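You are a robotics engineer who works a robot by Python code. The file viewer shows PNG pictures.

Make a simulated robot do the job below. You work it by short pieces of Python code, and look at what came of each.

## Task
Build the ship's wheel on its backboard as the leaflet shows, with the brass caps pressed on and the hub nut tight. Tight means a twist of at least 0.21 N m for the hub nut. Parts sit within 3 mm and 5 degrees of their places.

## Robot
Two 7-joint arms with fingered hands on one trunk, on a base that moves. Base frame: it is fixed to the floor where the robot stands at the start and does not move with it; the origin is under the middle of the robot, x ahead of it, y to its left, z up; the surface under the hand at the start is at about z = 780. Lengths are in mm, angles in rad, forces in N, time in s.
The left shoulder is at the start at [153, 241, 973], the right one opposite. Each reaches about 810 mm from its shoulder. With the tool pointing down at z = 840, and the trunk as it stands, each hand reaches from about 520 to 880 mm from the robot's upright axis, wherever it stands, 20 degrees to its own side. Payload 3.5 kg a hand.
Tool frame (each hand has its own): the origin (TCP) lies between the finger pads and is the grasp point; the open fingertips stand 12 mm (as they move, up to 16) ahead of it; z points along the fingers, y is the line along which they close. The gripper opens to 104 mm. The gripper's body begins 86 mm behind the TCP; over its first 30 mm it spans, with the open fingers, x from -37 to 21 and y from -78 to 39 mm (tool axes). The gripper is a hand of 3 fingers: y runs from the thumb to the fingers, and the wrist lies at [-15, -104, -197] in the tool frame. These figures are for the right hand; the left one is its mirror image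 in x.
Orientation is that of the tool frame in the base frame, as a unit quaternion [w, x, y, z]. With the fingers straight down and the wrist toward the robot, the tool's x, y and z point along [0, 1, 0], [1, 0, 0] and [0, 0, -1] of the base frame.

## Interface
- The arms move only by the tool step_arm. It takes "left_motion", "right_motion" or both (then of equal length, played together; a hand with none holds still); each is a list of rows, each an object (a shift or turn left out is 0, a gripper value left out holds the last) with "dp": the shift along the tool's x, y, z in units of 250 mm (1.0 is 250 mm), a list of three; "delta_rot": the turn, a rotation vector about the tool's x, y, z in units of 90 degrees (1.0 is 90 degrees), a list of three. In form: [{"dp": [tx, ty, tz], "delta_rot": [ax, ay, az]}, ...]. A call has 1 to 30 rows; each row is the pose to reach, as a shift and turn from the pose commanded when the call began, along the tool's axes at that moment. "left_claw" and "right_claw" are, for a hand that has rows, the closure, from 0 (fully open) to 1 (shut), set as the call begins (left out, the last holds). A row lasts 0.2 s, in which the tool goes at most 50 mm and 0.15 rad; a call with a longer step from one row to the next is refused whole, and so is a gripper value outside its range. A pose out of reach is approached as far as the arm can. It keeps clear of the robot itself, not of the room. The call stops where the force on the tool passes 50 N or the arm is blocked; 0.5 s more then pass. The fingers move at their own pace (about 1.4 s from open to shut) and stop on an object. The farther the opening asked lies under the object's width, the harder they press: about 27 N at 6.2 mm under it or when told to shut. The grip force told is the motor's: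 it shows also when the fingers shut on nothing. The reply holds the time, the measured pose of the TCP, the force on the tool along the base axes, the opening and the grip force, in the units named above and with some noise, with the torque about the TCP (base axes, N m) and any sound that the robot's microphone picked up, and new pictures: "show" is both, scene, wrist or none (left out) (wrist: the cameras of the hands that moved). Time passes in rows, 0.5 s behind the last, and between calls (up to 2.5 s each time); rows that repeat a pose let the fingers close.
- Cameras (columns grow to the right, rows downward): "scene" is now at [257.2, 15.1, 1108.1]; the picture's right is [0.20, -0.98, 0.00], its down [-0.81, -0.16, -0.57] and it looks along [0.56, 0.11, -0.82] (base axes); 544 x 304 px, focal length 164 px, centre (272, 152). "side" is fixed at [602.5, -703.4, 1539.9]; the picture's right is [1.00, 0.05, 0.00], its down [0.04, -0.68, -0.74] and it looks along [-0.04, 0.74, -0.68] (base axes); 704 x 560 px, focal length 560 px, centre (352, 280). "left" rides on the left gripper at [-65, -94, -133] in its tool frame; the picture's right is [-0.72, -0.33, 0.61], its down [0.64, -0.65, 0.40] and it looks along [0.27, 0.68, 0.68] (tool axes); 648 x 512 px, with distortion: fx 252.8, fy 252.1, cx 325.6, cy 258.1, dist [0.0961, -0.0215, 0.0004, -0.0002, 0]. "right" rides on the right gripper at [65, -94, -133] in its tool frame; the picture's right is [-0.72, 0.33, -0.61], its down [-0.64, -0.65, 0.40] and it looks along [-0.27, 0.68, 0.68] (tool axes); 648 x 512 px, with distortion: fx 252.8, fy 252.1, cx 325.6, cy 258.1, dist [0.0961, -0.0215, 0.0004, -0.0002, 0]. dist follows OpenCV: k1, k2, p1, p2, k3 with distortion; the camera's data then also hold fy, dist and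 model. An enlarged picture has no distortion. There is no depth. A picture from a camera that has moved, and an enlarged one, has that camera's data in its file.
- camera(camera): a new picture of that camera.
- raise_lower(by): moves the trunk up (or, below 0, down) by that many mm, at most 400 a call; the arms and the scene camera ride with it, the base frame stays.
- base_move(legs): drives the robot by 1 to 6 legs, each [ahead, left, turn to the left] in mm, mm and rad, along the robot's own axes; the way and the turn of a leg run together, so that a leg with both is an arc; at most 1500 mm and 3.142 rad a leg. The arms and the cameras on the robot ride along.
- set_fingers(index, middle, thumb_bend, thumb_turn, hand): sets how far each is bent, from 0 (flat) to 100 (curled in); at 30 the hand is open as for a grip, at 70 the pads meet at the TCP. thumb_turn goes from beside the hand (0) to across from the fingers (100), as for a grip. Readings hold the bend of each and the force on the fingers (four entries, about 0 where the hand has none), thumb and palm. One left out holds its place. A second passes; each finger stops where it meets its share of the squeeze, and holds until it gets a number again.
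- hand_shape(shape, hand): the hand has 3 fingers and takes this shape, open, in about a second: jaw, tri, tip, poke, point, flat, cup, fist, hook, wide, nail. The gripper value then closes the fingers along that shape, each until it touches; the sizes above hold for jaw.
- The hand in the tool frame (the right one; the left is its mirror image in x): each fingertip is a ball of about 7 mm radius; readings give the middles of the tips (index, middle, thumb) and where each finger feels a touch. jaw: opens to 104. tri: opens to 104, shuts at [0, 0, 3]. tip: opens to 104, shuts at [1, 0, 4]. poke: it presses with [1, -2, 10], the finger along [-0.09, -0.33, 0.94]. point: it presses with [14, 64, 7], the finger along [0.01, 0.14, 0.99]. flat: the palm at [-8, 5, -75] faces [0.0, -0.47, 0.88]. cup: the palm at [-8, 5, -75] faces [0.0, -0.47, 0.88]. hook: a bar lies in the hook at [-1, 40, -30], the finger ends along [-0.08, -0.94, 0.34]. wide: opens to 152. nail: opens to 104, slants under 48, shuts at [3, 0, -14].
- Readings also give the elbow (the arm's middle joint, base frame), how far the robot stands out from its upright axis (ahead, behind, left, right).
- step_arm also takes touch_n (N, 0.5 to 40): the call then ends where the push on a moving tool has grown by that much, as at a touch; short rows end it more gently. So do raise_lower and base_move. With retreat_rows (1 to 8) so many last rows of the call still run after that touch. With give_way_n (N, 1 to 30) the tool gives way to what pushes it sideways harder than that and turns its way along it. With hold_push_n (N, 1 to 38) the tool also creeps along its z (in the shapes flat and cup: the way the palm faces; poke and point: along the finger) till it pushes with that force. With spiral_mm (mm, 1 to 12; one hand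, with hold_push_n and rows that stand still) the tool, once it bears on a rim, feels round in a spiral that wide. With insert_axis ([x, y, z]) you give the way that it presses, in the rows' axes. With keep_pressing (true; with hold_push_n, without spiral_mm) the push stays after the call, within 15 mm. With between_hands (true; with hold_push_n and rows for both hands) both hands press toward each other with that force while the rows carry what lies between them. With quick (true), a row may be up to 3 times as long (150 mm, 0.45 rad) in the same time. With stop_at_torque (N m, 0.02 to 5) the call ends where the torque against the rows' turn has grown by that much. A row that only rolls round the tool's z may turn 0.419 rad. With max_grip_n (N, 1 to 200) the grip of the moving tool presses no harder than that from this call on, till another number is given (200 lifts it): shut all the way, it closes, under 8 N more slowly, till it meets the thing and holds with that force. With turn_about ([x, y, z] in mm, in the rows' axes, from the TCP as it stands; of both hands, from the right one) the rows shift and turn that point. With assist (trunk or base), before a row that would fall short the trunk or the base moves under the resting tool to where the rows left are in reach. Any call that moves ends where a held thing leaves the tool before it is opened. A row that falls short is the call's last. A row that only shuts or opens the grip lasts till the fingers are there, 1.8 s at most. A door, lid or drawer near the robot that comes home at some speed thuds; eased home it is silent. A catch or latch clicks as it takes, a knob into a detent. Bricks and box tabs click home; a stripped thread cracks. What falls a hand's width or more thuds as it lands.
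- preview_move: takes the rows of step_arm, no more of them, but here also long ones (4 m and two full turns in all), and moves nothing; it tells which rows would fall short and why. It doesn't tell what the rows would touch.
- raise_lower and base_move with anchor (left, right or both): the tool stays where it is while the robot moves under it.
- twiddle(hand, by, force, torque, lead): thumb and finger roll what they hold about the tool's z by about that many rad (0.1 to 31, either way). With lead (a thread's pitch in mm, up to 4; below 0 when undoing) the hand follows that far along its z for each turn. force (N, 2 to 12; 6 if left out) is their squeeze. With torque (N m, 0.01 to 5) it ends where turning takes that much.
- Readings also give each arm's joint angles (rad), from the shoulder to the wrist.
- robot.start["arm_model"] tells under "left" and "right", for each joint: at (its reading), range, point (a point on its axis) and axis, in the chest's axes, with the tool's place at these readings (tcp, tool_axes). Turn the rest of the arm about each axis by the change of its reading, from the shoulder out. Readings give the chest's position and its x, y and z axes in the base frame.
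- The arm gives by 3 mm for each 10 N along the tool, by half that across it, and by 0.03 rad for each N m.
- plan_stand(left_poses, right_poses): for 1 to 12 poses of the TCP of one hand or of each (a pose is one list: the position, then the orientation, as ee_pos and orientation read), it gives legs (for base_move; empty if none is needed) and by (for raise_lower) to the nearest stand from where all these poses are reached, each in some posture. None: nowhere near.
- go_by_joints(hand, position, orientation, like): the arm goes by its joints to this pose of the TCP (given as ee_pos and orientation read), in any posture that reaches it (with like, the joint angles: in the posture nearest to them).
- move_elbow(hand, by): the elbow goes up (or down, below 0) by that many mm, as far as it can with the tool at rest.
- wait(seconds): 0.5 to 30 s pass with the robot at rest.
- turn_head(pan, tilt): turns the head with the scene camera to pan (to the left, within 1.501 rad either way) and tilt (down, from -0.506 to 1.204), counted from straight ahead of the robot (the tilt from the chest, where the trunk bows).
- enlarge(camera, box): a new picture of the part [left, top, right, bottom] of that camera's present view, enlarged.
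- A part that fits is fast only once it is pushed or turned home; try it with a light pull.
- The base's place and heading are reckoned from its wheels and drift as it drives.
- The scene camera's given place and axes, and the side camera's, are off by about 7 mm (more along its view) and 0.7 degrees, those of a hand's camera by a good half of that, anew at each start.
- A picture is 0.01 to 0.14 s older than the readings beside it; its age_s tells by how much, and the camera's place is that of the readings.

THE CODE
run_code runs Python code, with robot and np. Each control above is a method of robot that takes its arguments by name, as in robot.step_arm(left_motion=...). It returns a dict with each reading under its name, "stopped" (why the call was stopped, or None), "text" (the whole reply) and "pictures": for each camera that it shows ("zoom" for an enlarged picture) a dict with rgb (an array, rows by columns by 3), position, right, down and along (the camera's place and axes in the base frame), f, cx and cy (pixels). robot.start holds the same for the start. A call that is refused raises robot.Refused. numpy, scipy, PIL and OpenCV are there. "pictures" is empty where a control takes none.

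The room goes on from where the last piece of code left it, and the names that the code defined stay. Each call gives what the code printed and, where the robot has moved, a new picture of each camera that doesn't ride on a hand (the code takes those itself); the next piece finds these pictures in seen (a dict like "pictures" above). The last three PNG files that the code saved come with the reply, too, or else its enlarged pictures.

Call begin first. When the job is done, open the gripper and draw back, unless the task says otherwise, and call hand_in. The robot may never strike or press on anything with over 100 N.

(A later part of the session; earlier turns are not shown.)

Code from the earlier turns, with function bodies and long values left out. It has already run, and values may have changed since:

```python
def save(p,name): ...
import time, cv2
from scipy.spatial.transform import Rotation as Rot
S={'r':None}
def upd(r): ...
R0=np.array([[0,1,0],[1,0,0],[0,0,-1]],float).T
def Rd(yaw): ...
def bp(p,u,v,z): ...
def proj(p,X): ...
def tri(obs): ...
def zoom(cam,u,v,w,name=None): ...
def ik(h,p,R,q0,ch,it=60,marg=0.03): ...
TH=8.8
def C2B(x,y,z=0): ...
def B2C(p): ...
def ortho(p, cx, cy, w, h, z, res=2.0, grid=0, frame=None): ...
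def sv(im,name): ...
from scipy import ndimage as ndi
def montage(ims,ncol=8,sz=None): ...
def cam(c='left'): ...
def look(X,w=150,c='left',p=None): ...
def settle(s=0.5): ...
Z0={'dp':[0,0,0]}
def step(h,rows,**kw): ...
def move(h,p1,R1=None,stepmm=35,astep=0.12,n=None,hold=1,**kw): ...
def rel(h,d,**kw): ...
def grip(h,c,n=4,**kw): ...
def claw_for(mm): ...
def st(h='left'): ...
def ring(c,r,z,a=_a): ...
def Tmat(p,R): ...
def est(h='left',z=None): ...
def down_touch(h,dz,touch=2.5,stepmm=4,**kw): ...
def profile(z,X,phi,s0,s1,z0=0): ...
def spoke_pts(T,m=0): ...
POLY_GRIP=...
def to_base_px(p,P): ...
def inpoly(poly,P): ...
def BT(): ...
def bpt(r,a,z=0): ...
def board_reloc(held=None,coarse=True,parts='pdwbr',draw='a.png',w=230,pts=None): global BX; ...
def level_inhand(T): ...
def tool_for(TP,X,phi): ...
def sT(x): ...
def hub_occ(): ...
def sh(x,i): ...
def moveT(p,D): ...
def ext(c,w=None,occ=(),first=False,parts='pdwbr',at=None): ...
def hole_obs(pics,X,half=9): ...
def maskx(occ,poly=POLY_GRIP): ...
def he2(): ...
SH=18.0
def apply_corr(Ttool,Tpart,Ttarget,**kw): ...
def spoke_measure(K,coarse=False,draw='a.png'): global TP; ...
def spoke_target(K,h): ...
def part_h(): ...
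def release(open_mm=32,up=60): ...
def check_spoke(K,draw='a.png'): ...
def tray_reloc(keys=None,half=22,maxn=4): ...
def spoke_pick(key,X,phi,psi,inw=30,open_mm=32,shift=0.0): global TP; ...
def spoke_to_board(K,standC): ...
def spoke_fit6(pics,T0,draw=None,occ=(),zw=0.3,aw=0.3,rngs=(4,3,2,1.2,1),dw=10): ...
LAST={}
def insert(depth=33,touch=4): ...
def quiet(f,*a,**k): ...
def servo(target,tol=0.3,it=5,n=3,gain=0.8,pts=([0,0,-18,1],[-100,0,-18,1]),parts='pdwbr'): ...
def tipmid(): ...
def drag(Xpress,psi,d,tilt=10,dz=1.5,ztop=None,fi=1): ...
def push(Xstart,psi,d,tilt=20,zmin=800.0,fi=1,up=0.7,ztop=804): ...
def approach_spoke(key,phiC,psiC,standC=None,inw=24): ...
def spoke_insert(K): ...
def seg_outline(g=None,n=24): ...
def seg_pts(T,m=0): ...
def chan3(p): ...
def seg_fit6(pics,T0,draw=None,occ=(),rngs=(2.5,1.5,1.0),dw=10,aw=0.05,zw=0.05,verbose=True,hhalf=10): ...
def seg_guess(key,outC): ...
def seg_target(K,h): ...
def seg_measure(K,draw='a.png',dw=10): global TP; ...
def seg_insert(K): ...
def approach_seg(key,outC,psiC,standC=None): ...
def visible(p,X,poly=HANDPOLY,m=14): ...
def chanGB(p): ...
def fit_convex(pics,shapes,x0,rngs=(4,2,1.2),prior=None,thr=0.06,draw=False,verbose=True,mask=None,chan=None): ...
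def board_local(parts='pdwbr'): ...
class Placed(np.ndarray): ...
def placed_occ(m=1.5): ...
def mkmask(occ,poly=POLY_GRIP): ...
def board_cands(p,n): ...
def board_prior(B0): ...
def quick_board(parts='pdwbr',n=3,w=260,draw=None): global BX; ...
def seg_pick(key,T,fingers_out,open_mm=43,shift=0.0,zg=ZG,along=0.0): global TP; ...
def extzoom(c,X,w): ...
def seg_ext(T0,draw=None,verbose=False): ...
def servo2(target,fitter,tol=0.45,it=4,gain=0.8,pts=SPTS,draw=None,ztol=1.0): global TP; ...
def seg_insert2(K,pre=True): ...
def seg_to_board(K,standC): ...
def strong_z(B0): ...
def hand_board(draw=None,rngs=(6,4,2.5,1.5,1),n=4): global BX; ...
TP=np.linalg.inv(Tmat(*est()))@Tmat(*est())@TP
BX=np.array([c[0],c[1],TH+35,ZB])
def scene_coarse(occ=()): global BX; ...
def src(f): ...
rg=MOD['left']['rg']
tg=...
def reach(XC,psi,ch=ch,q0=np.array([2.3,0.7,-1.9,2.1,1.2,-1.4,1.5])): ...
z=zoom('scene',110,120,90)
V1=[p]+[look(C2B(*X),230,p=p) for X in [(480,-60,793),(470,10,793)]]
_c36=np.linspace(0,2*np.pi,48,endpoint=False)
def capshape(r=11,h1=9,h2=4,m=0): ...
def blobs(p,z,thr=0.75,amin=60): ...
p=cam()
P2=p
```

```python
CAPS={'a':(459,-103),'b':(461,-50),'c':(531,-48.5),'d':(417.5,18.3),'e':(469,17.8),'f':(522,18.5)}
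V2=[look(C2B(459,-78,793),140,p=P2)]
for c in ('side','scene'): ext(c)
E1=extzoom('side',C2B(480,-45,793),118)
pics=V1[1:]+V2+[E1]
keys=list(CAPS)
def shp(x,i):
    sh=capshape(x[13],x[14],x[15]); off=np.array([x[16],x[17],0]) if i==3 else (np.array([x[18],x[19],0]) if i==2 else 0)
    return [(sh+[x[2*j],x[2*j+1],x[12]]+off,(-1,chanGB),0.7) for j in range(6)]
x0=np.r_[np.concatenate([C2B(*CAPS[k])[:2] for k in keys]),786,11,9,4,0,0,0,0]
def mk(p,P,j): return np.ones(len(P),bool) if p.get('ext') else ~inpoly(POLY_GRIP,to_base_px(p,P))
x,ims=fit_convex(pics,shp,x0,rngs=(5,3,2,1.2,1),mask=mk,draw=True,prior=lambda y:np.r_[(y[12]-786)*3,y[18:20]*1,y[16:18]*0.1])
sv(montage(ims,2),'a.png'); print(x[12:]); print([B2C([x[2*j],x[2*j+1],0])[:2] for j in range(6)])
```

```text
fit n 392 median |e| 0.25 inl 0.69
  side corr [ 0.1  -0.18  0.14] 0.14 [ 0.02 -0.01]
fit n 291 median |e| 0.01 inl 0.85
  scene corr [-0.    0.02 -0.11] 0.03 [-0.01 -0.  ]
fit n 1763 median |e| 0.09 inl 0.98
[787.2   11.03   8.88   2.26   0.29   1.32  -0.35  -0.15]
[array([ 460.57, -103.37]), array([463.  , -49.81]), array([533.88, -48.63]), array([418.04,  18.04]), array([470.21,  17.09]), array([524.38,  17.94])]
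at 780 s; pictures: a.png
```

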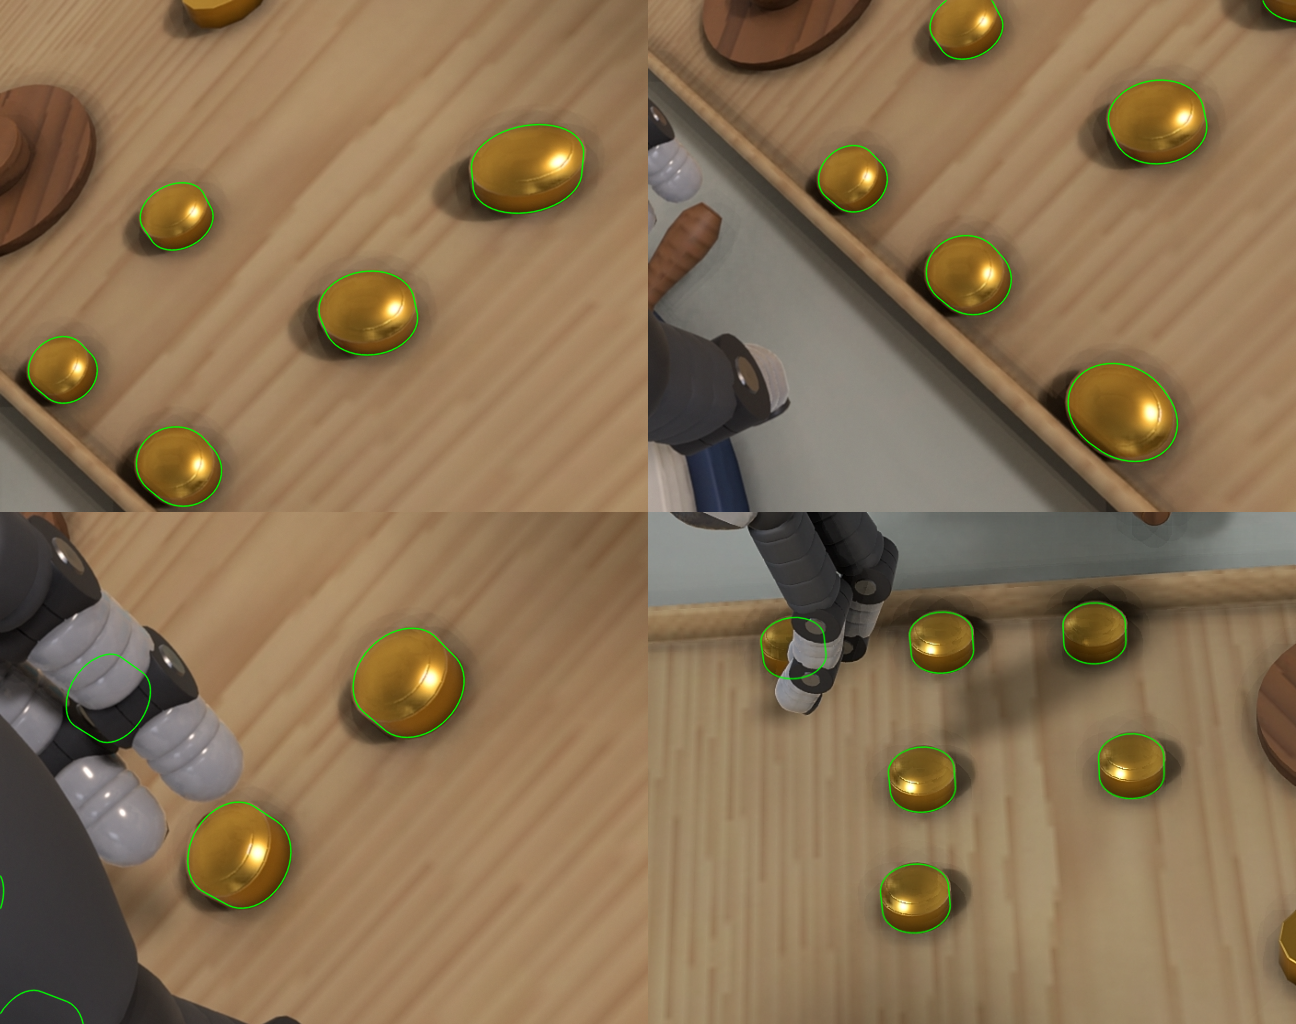

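```python
CAPS={k:np.array([x[2*j],x[2*j+1],x[12]]) for j,k in enumerate(keys)}
CS=capshape(11.0,8.9,2.8)
def cap_tray(key,draw=None,w=110,rngs=(4,2.5,1.5,1),poly=None):
    z=look(CAPS[key]+[0,0,5],w); z0=CAPS[key][2]
    x,ims=fit_convex([z],lambda x,i:[(CS+x,(-1,chanGB),0.6)],CAPS[key],rngs=rngs,mask=mkmask([],POLY_GRIP if poly is None else poly),draw=True,prior=lambda y:np.r_[(y[2]-z0)*10])
    print(' cap',key,B2C(x),'change',B2C(x-CAPS[key])); CAPS[key]=x
    if draw: sv(ims[0],draw)
    return x
psi=-10; R=Rd(TH+psi)
grip('left',claw_for(36),n=4)
G=CAPS['a']-R@np.array([2.0,0.5,0]); G[2]=835
move('left',G,R,hold=2); settle(); st()
cap_tray('a','a.png')
G=CAPS['a']-R@np.array([2.0,0.5,0]); G[2]=815
move('left',G,R,hold=2); settle(); st(); print(S['r']['left_fingertips'])
save(look(CAPS['a'],140),'b.png')
```

```text
left C [ 458.98 -103.43  833.2 ] yaw -10.3 z-axis [-0.01 -0.   -1.  ] F [-0.52 -0.12 -0.1 ] T [0.01, 0.02, 0.0] open 35.4 grip 0.0 ff [0.0, 0.1, 0.0, 0.1, 0.0, 0.0] q [2.3, 0.119, -1.869, 1.813, 1.225, -1.213, 1.63]
fit n 74 median |e| 0.07 inl 0.96
 cap a [ 459.6  -102.94  787.2 ] change [-0.97  0.44  0.  ]
left C [ 458.   -105.81  814.1 ] yaw -9.9 z-axis [ 0. -0. -1.] F [-0.36 -0.35  0.3 ] T [0.03, 0.01, 0.0] open 35.4 grip 0.1 ff [0.0, 0.1, 0.1, 0.1, 0.0, 0.0] q [2.265, 0.11, -1.895, 1.824, 1.168, -1.208, 1.676]
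[[-5.9, 24.6, 3.6], [11.0, 25.1, 4.3], [0.2, -25.8, 2.9]]
at 784 s; pictures: scene, side, a.png, b.png
```

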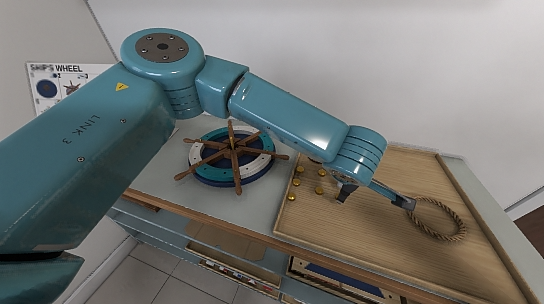

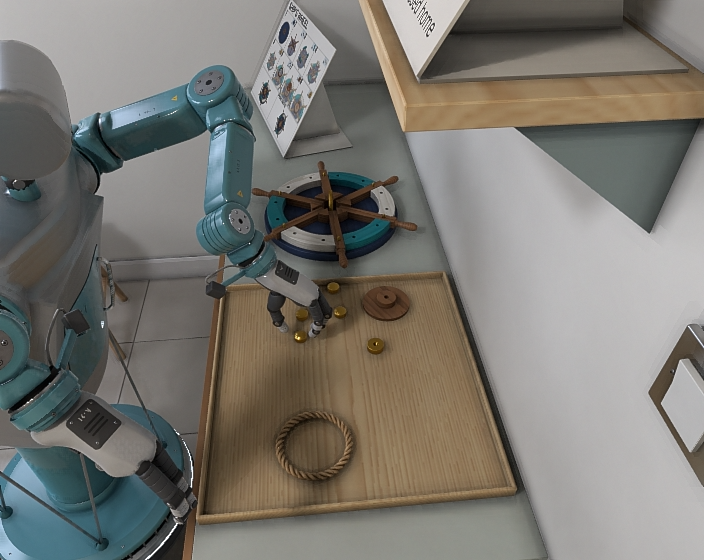

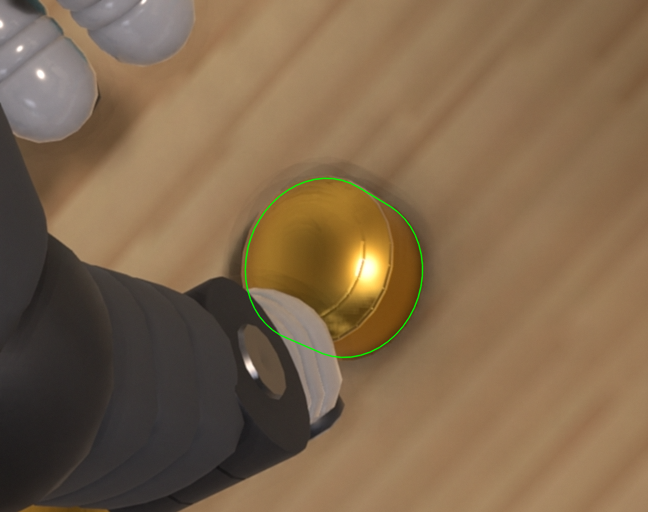

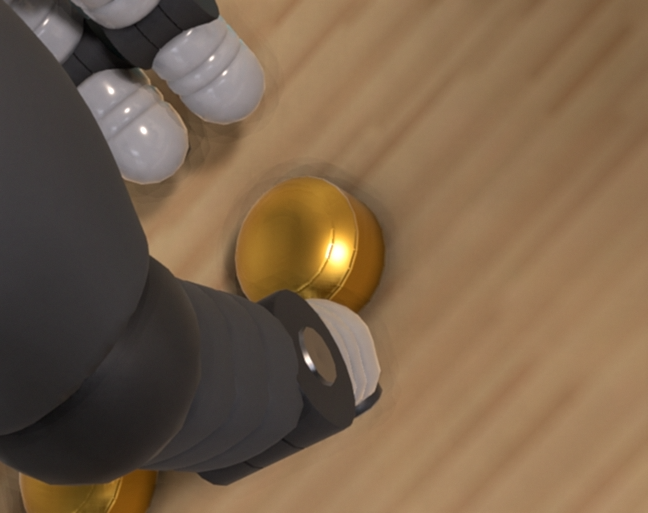

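```python
r=down_touch('left',18.5,touch=2.0,stepmm=2); st(); print(r.get('left_touch'))
rel('left',[0,0,0.6],hold=1); settle(); st()
grip('left',1.0,n=5,max_grip_n=14); settle(); st(); print(S['r']['left_fingertips'],S['r'].get('left_touch'))
Tt=Tmat(*est()); print('cap in tool',(np.linalg.inv(Tt)@np.r_[CAPS['a'],1])[:3])
rel('left',[0,0,16],stepmm=6,hold=0); rel('left',[0,0,24]); settle(); st(); print(S['r']['left_fingertips'],S['r'].get('left_touch'))
X=est()[0]+[0,0,-8]
zs=[look(X,110),extzoom('side',X,118),extzoom('scene',X,92)]
sv(montage([cv2.resize(z['rgb'],(648,512)) for z in zs],2),'a.png')
```

```text
STOPPED: stopped in row 10 (left hand): the force on the tool changed by as much as was asked; the commanded pose now lies on the row's line, as far along as the tool got
left C [ 458.84 -104.32  798.1 ] yaw -9.9 z-axis [ 0. -0. -1.] F [ 0.02  0.1  -0.6 ] T [0.04, 0.01, -0.01] open 37.4 grip 0.0 ff [0.0, 0.1, 0.0, 0.1, 0.0, 0.0] q [2.232, 0.105, -1.915, 1.826, 1.126, -1.201, 1.7]
None
left C [ 458.44 -103.65  799.  ] yaw -9.9 z-axis [ 0. -0. -1.] F [ 0.56 -0.29  0.4 ] T [0.0, 0.0, 0.0] open 37.4 grip 0.3 ff [0.0, 0.0, 0.0, 0.0, 0.0, 0.0] q [2.234, 0.105, -1.913, 1.826, 1.129, -1.203, 1.698]
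left C [ 458.04 -103.59  799.4 ] yaw -9.9 z-axis [-0. -0. -1.] F [-0.09  0.72  2.7 ] T [-0.04, 0.02, -0.05] open 16.4 grip 14.4 ff [7.1, 5.9, 0.1, 0.0, 12.6, 0.1] q [2.234, 0.105, -1.911, 1.826, 1.131, -1.203, 1.696]
[[-6.0, 14.2, 2.6], [11.5, 13.0, 3.8], [-1.3, -15.7, 1.7]] [[-3.8, 9.7, 3.7], [8.2, 9.6, 3.7], [0.0, -10.9, 5.3]]
cap in tool [ 1.17  1.55 12.4 ]
STOPPED: stopped in row 3 (left hand): the held thing left the tool; the commanded pose is now the measured one
left C [ 458.29 -105.25  838.9 ] yaw -9.9 z-axis [ 0. -0. -1.] F [ 0.06  0.4  -0.2 ] T [0.03, -0.02, -0.01] open 0.0 grip 14.6 ff [0.0, 0.0, 0.0, 0.0, 0.0, 0.1] q [2.293, 0.127, -1.841, 1.824, 1.218, -1.244, 1.632]
[[-5.6, 3.6, 4.5], [10.1, 1.5, 3.5], [0.1, -3.8, 1.9]] None
at 793 s; pictures: scene, side, a.png
```

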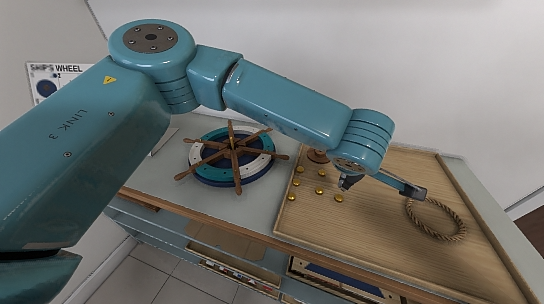

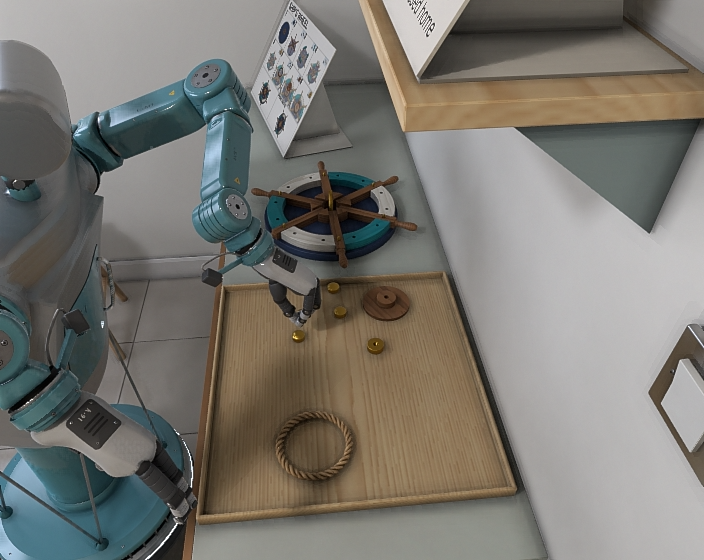

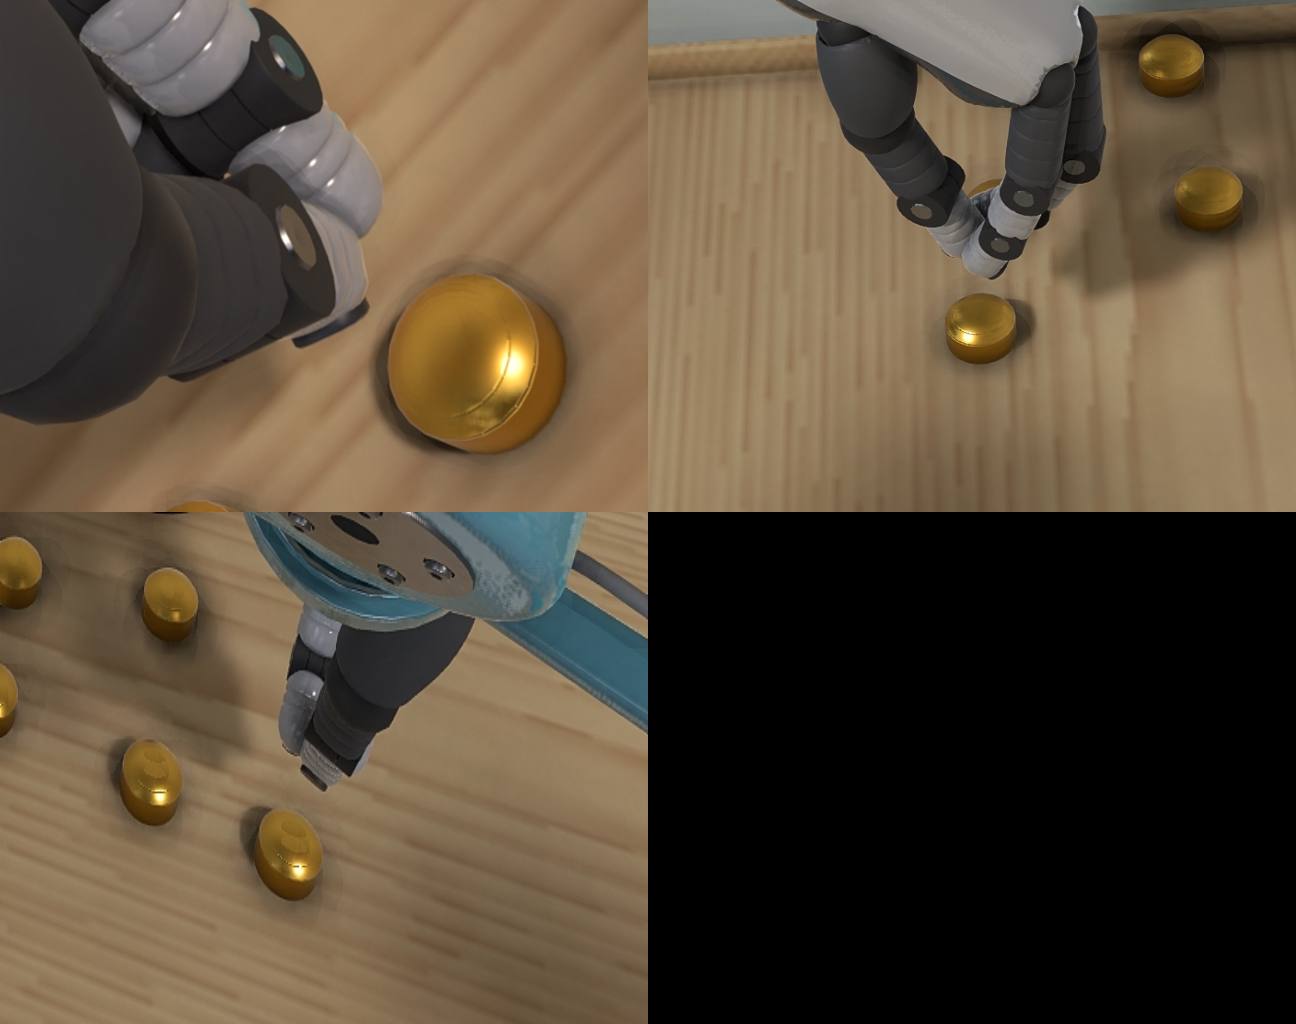

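```python
rel('left',[0,0,25]); ims=[]
for shape in ('tip','nail'):
    upd(robot.hand_shape(shape=shape,hand='left'))
    for mm in (32,22):
        grip('left',claw_for(mm),n=5); settle(); print(shape,mm,S['r']['left_opening'],S['r']['left_fingertips'])
        X=est()[0]+[0,0,5]
        if mm==22: ims+= [look(X,130)['rgb'][:512],cv2.resize(extzoom('side',X,100)['rgb'],(648,512))]
sv(montage(ims,2),'a.png')
```

```text
tip 32 30.3 [[0.0, 22.8, 4.5], [9.7, -3.9, -47.2], [0.1, -24.1, 2.7]]
tip 22 23.6 [[-0.2, 18.2, 3.9], [9.7, -3.9, -47.2], [0.1, -18.5, 2.7]]
nail 32 32.0 [[-2.4, 22.6, -13.9], [9.7, -3.9, -47.2], [-2.5, -24.4, -15.1]]
nail 22 21.8 [[-3.0, 19.5, -12.8], [9.7, -3.9, -47.2], [-3.0, -19.2, -14.7]]
at 806 s; pictures: scene, side, a.png
```

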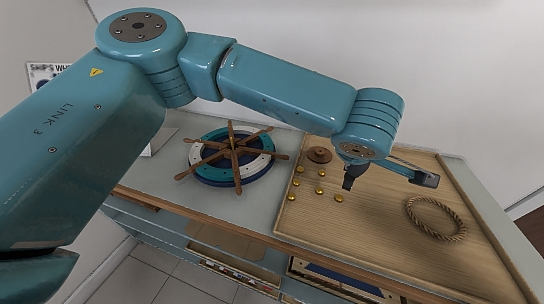

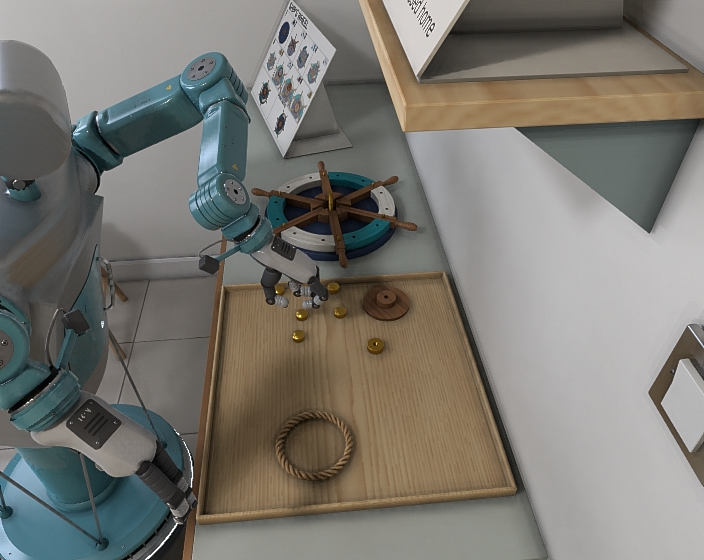

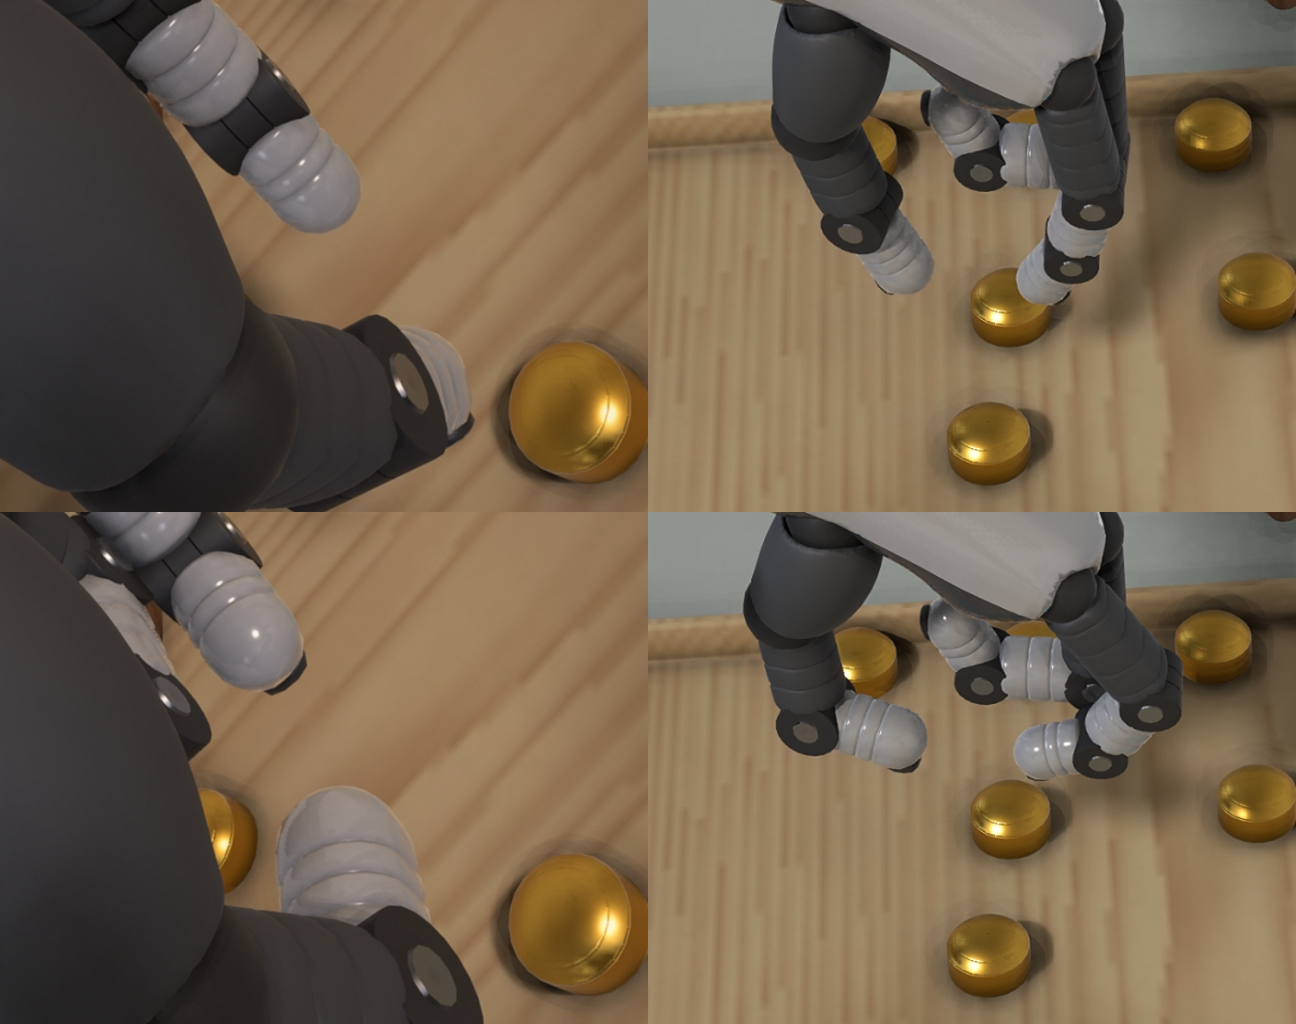

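```python
upd(robot.hand_shape(shape='jaw',hand='left')); grip('left',claw_for(33),n=5); settle()
G=CAPS['a']-R@np.array([2.0,0.5,0]); G[2]=835
move('left',G,R,hold=2); settle(); cap_tray('a')
G=CAPS['a']-R@np.array([2.0,0.3,0]); G[2]=808
move('left',G,R,hold=2); settle(); st()
def tips(): print('  tips',S['r']['left_fingertips'],'touch',S['r'].get('left_touch'))
rel('left',[0,0,-6],stepmm=3,hold=1)
r=step('left',[Z0]*6,hold_push_n=4); st(); tips()
r=step('left',[Z0]*8,hold_push_n=4,left_claw=1.0,max_grip_n=7); st(); tips(); print(r['text'][-500:])
Tt=Tmat(*est()); print('cap in tool',(np.linalg.inv(Tt)@np.r_[CAPS['a'],1])[:3])
X=CAPS['a']+[0,0,8]
zs=[look(X,110),extzoom('side',X,100)]
sv(montage([cv2.resize(z['rgb'],(648,512)) for z in zs],2),'a.png')
```

```text
fit n 72 median |e| 0.07 inl 0.97
 cap a [ 455.71 -101.72  787.2 ] change [-3.89  1.21  0.  ]
left C [ 455.25 -102.05  807.  ] yaw -9.9 z-axis [ 0. -0. -1.] F [ 0.83 -0.53 -0.2 ] T [0.01, 0.0, 0.0] open 33.6 grip 0.1 ff [0.1, 0.0, 0.1, 0.1, 0.0, 0.1] q [2.25, 0.115, -1.897, 1.845, 1.145, -1.216, 1.695]
left C [ 455.68 -103.83  797.3 ] yaw -9.9 z-axis [-0. -0. -1.] F [0.42 0.74 4.6 ] T [0.0, -0.03, -0.01] open 34.2 grip 0.1 ff [2.4, 0.1, 0.1, 0.0, 1.9, 0.0] q [2.229, 0.11, -1.908, 1.84, 1.119, -1.211, 1.709]
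  tips [[-5.4, 22.7, 3.7], [10.7, 23.9, 3.4], [-0.9, -24.4, 2.5]] touch [[-10.3, 24.8, 12.4], None, [-4.1, -27.6, 12.5]]
left C [ 456.82 -104.31  797.5 ] yaw -10.0 z-axis [ 0. -0. -1.] F [ 0.8  -0.73  3.2 ] T [-0.05, -0.04, -0.02] open 16.5 grip 6.6 ff [7.7, 2.3, 0.0, 0.0, 5.6, 0.0] q [2.229, 0.11, -1.908, 1.841, 1.114, -1.211, 1.712]
  tips [[-5.9, 14.0, 4.2], [11.1, 15.3, 4.6], [0.1, -16.8, 3.4]] touch [[-7.4, 12.2, 8.2], [8.5, 10.1, 2.8], [1.4, -11.0, 3.2]]
[-10.4, 59.2, 4.9], [-0.4, -58.8, 2.7]]
right_joint angles: [2.531, 1.696, -1.398, 2.51, 1.518, -1.916, 1.204]
right_elbow: [135.6, -584.5, 1001.3]
left joints allow a turn about the tool's z of: [2.793, -1.745]
trunk travel left (down, up): [-103.0, 651.0]
robot x, y, heading: [-75.0, -67.5, 0.158]
stands out: [599.0, 240.0, 310.0, 609.0]
chest position: [41.7, -47.1, 1008.9]
chest axes: [[0.9303, 0.1481, -0.3356], [-0.1572, 0.9876, 0.0001], [0.3314, 0.0527, 0.942]]
head pan, tilt: [0.353, 0.7]
cap in tool [ 2.11 -1.17 10.89]
at 817 s; pictures: scene, side, a.png
```

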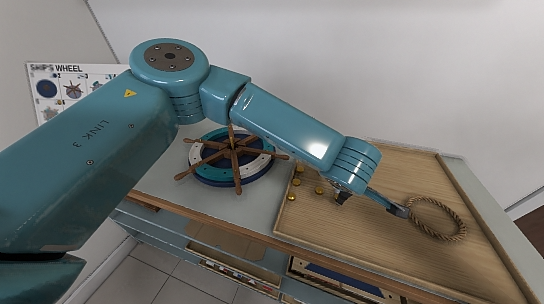

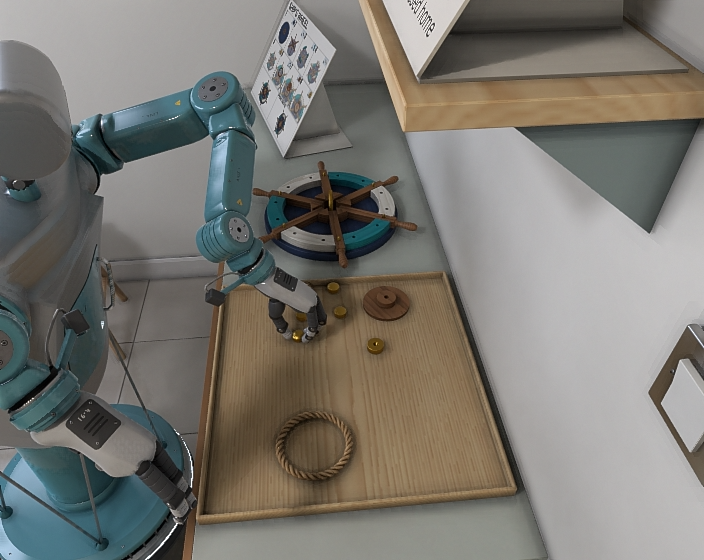

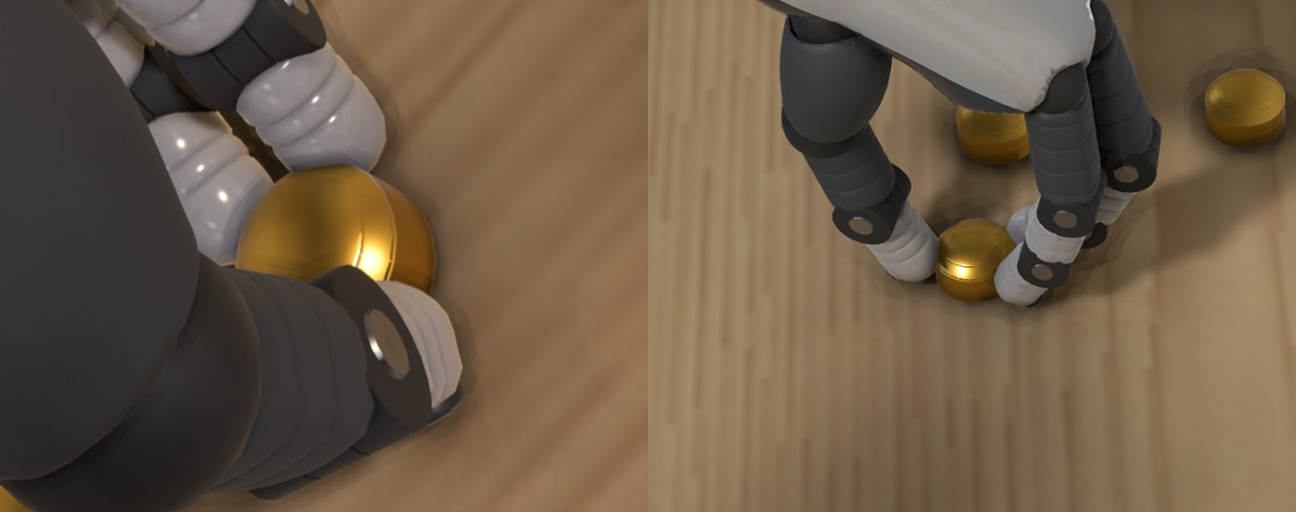

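```python
r=rel('left',[0,0,6],stepmm=2,hold=1); settle(); st(); tips()
if not r['stopped']:
    r=rel('left',[0,0,10],stepmm=4,hold=1); settle(1.0); st(); tips()
X=est()[0]+[0,0,-5]
zs=[look(X,110),extzoom('side',X,100)]
sv(montage([cv2.resize(z['rgb'],(648,512)) for z in zs],2),'a.png')
```

```text
left C [ 455.79 -103.14  802.5 ] yaw -10.0 z-axis [-0. -0. -1.] F [ 0.61  0.01 -0.6 ] T [-0.02, -0.01, 0.0] open 15.5 grip 4.9 ff [2.6, 1.3, 0.0, 0.0, 3.5, 0.1] q [2.236, 0.113, -1.899, 1.841, 1.129, -1.218, 1.7]
  tips [[-6.4, 14.4, 4.2], [11.6, 14.4, 3.7], [0.1, -16.8, 3.4]] touch [[-4.8, 9.2, 2.8], [9.2, 9.7, 2.3], [0.9, -12.2, 3.4]]
left C [ 454.78 -103.09  813.3 ] yaw -10.0 z-axis [-0. -0. -1.] F [ 0.42  0.74 -0.6 ] T [0.03, -0.03, -0.01] open 16.4 grip 4.7 ff [2.4, 2.2, 0.0, 0.0, 3.8, 0.0] q [2.251, 0.119, -1.881, 1.841, 1.154, -1.229, 1.682]
  tips [[-5.7, 12.8, 3.5], [10.9, 14.1, 2.6], [-0.4, -17.9, 3.9]] touch [[-3.8, 8.9, 2.9], [8.4, 9.2, 2.2], [0.8, -11.9, 5.2]]
at 820 s; pictures: scene, side, a.png
```

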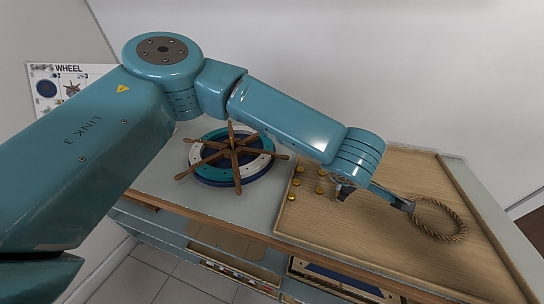

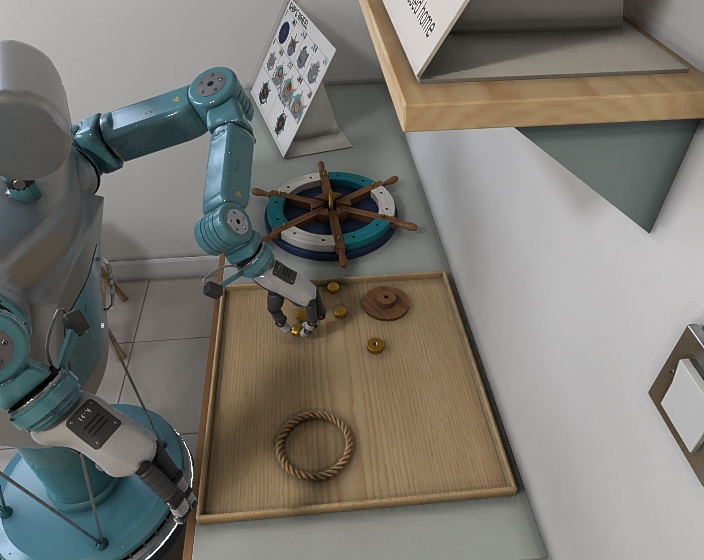

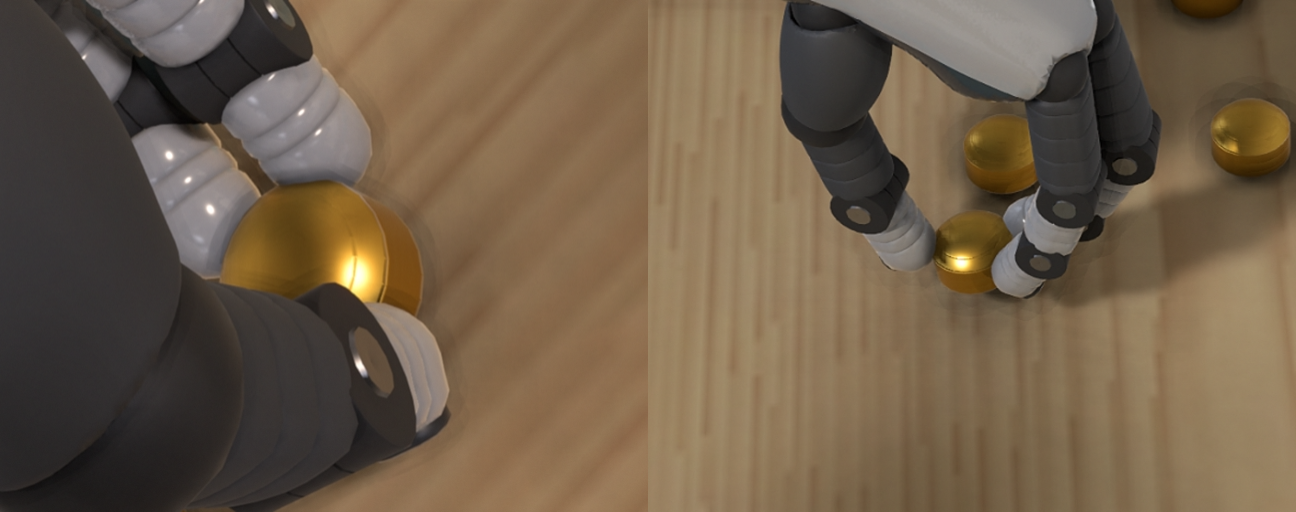

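```python
_sph=np.array([[np.cos(a)*np.cos(b),np.sin(a)*np.cos(b),np.sin(b)] for a in np.linspace(0,2*np.pi,12,endpoint=False) for b in (-1.2,-0.6,0,0.6,1.2)])
def finger_caps(Tt,which=(0,1,2),m=1.0,tp=None):
    tp=np.array(S['r']['left_fingertips'] if tp is None else tp); o=[]
    for i in which:
        if i<2: pts=[(tp[i],7.3+m),(tp[i]+[0,9,-14],8+m)],[(tp[i]+[0,9,-14],8+m),(tp[i]+[0,20,-50],10+m)]
        else: pts=[(tp[i],8+m),(tp[i]+[0,-13,-16],10.5+m)],[(tp[i]+[0,-13,-16],10.5+m),(tp[i]+[-3,-24,-55],14+m)]
        for seg in pts:
            P=np.vstack([c+r*_sph for c,r in seg]); o.append(P@Tt[:3,:3].T+Tt[:3,3])
    return o
def finger_mask(Tt,Xc):
    tp=np.array(S['r']['left_fingertips']); W=tp@Tt[:3,:3].T+Tt[:3,3]
    def m(p,P,j):
        d=Xc-p['position']; d/=np.linalg.norm(d)
        which=[i for i in range(3) if (W[i]-Xc)@d<3]
        return mkmask(finger_caps(Tt,which),None)(p,P,j)
    return m
def x5T(x): return Tmat(x[:3],Rot.from_rotvec([x[3]/20,x[4]/20,0]).as_matrix())
def part_fit(pics,T0,Tt,shape=None,draw=None,rngs=(3,2,1.2,0.8),pw=0.3,tw=1.0,pol=(-1,chanGB),sp=0.4,verbose=True):
    shape=CS if shape is None else shape
    n=T0[:3,2]*np.sign(T0[2,2]); x0=np.r_[T0[:3,3],-n[1]*20,n[0]*20]
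    def shp(x,i):
        T=x5T(x); return [(shape@T[:3,:3].T+T[:3,3],pol,sp)]
    x,ims=fit_convex(pics,shp,x0,rngs=rngs,mask=finger_mask(Tt,T0[:3,3]+[0,0,6]),draw=bool(draw),verbose=verbose,prior=lambda y:np.r_[(y-x0)[:3]*pw,(y-x0)[3:]*tw])
    if draw: sv(montage(ims,2),draw)
    T=x5T(x)
    if verbose: print('  part',B2C(x[:3]),'tilt C',np.degrees(B2C(T[:3,2])[:2]),'sd',np.sqrt(np.diag(LAST['cov']))*0.3)
    return T
def cap_only_hand(draw=None):
    global TP
    Tt=Tmat(*est()); z=look((Tt@TP)[:3,3]+[0,0,6],110); Tt=z['tool']
    T=part_fit([z],Tt@TP,Tt,draw=draw,pw=0.5,tw=0.5); TP=np.linalg.inv(Tt)@T; print('  TP',TP[:3,3],np.degrees(TP[:2,2])); return z
TP=Tmat([2.5,-1,12],R0.T)
z0=cap_only_hand('a.png'); settle(4); st(); tips(); z1=cap_only_hand()
sv(montage([z0['rgb'][:512],z1['rgb'][:512]],2),'b.png')
```

```text
fit n 50 median |e| 0.04 inl 0.96
  part [ 454.27 -100.87  803.09] tilt C [-6.3   0.74] sd [0.61 0.27 0.66 0.63 1.35]
  TP [ 2.19 -0.9  10.16] [-0.51 -6.37]
left C [ 454.77 -103.19  813.3 ] yaw -10.0 z-axis [-0. -0. -1.] F [-0.02  0.51 -0.4 ] T [0.05, 0.03, -0.02] open 17.6 grip 4.8 ff [2.9, 1.8, 0.0, 0.1, 4.0, 0.1] q [2.251, 0.119, -1.881, 1.841, 1.154, -1.229, 1.682]
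  tips [[-6.1, 14.4, 3.8], [10.7, 14.6, 2.5], [0.0, -16.8, 2.6]] touch [[-3.5, 8.5, 2.9], [7.6, 10.1, 2.0], [0.5, -10.6, 3.7]]
fit n 81 median |e| 0.06 inl 0.99
  part [ 454.54 -100.91  803.78] tilt C [-6.59 -0.37] sd [0.64 0.3  0.75 0.61 0.49]
  TP [ 2.23 -0.63  9.47] [-1.65 -6.46]
at 824 s; pictures: scene, side, a.png, b.png
```

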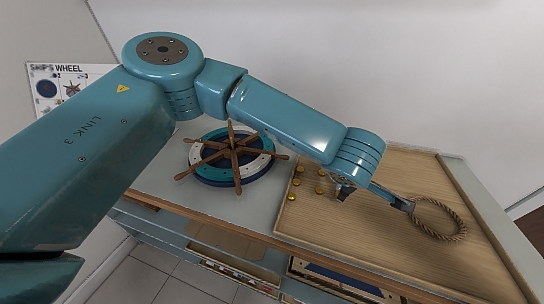

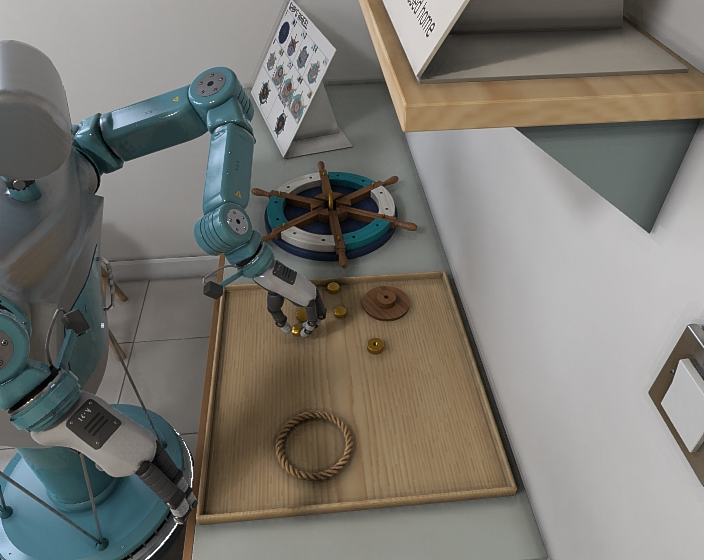

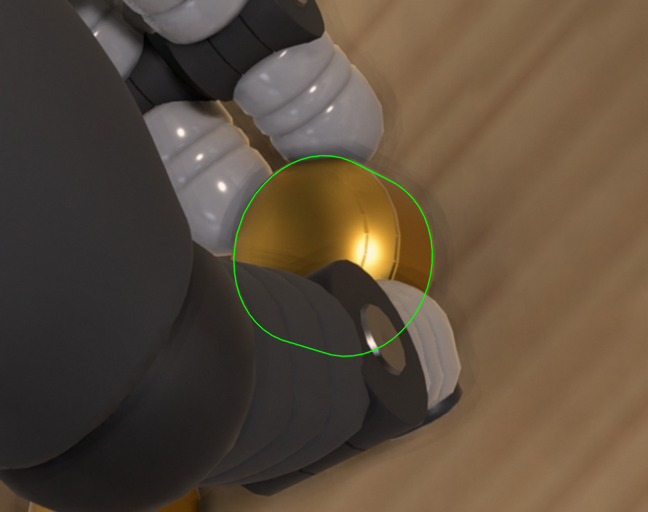

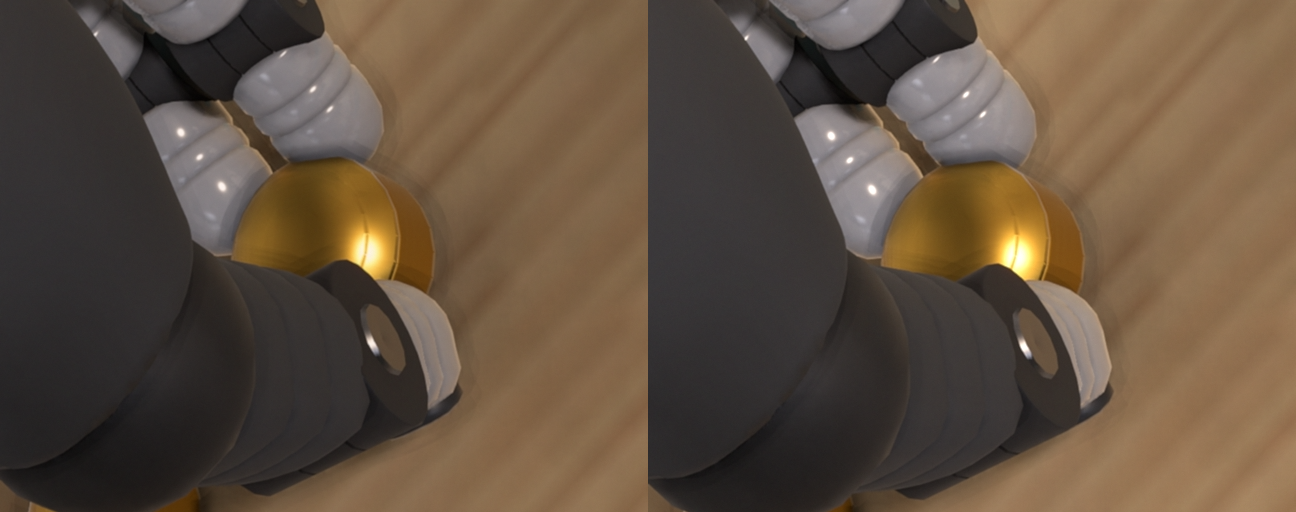

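```python
CSO=capshape(11,8.9,2.8,2.0)
held=lambda Tt:np.vstack([CSO@(Tt@TP)[:3,:3].T+(Tt@TP)[:3,3]]+finger_caps(Tt,m=2)[0::2])
def level_pose(Xpart,psi):
    # tool pose that puts the held part level with its origin at Xpart
    R=Rd(TH+psi); n=R@TP[:3,2]; ax=np.cross(n,[0,0,1.]); s=np.linalg.norm(ax)
    R=Rot.from_rotvec(ax/max(s,1e-9)*np.arcsin(s)).as_matrix()@R
    return Xpart-R@TP[:3,3],R
def cap_measure(K,draw=None,board=True,cams=('side','scene'),verbose=True):
    global TP
    if board: quick_board(n=3)
    Tt=Tmat(*est()); X=(Tt@TP)[:3,3]+[0,0,6]; z=look(X,110); Tt=z['tool']; es=[]
    for c in cams:
        if board: quiet(ext,c,occ=[held(Tt)])
        es.append(extzoom(c,X,118 if c=='side' else 92))
    T=part_fit([z]+es,Tt@TP,Tt,draw=draw,pw=0.3,tw=0.7,verbose=verbose); TP=np.linalg.inv(Tt)@T
    e=T[:3,3]-bpt(125,BX[2]+K,SH); print('  cap off pin (C)',B2C(e),'tilt',np.degrees(B2C(T[:3,2])[:2]),'TP',TP[:3,3])
    return Tt,T
K=240; psi=-10
rel('left',[0,0,45],stepmm=10,hold=0)
p_,R_=level_pose(bpt(125,BX[2]+K,SH+32),psi); move('left',p_,R_,stepmm=20); 
p_,R_=level_pose(bpt(125,BX[2]+K,SH+18),psi); move('left',p_,R_,stepmm=7); settle(); st(); tips()
hand_board('b.png',rngs=(4,2.5,1.5,1))
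Tt,T=cap_measure(K,'a.png')
```

```text
left C [542.21 133.52 843.6 ] yaw -10.2 z-axis [-0.12 -0.01 -0.99] F [ 0.33 -0.46 -1.  ] T [0.02, 0.02, -0.02] open 17.6 grip 4.9 ff [2.9, 1.7, 0.0, 0.0, 3.8, 0.0] q [2.201, 0.768, -1.801, 1.747, 1.384, -1.122, 0.88]
  tips [[-6.1, 14.4, 3.8], [10.7, 14.6, 2.5], [0.0, -16.8, 2.6]] touch [[-3.4, 9.1, 3.0], [8.1, 9.8, 1.4], [1.1, -10.6, 3.9]]
fit n 190 median |e| 0.22 inl 0.81
 board [530.12 259.29 799.01] a 35.31 change [-0.9  -0.55 -0.41] 0.34
fit n 174 median |e| 0.12 inl 0.88
  part [541.88 136.35 833.82] tilt C [0.52 1.79] sd [0.12 0.1  0.13 0.27 0.32]
  cap off pin (C) [-0.28 -0.62 17.36] tilt [0.52 1.79] TP [ 2.4   0.18 10.16]
at 830 s; pictures: scene, side, b.png, a.png
```

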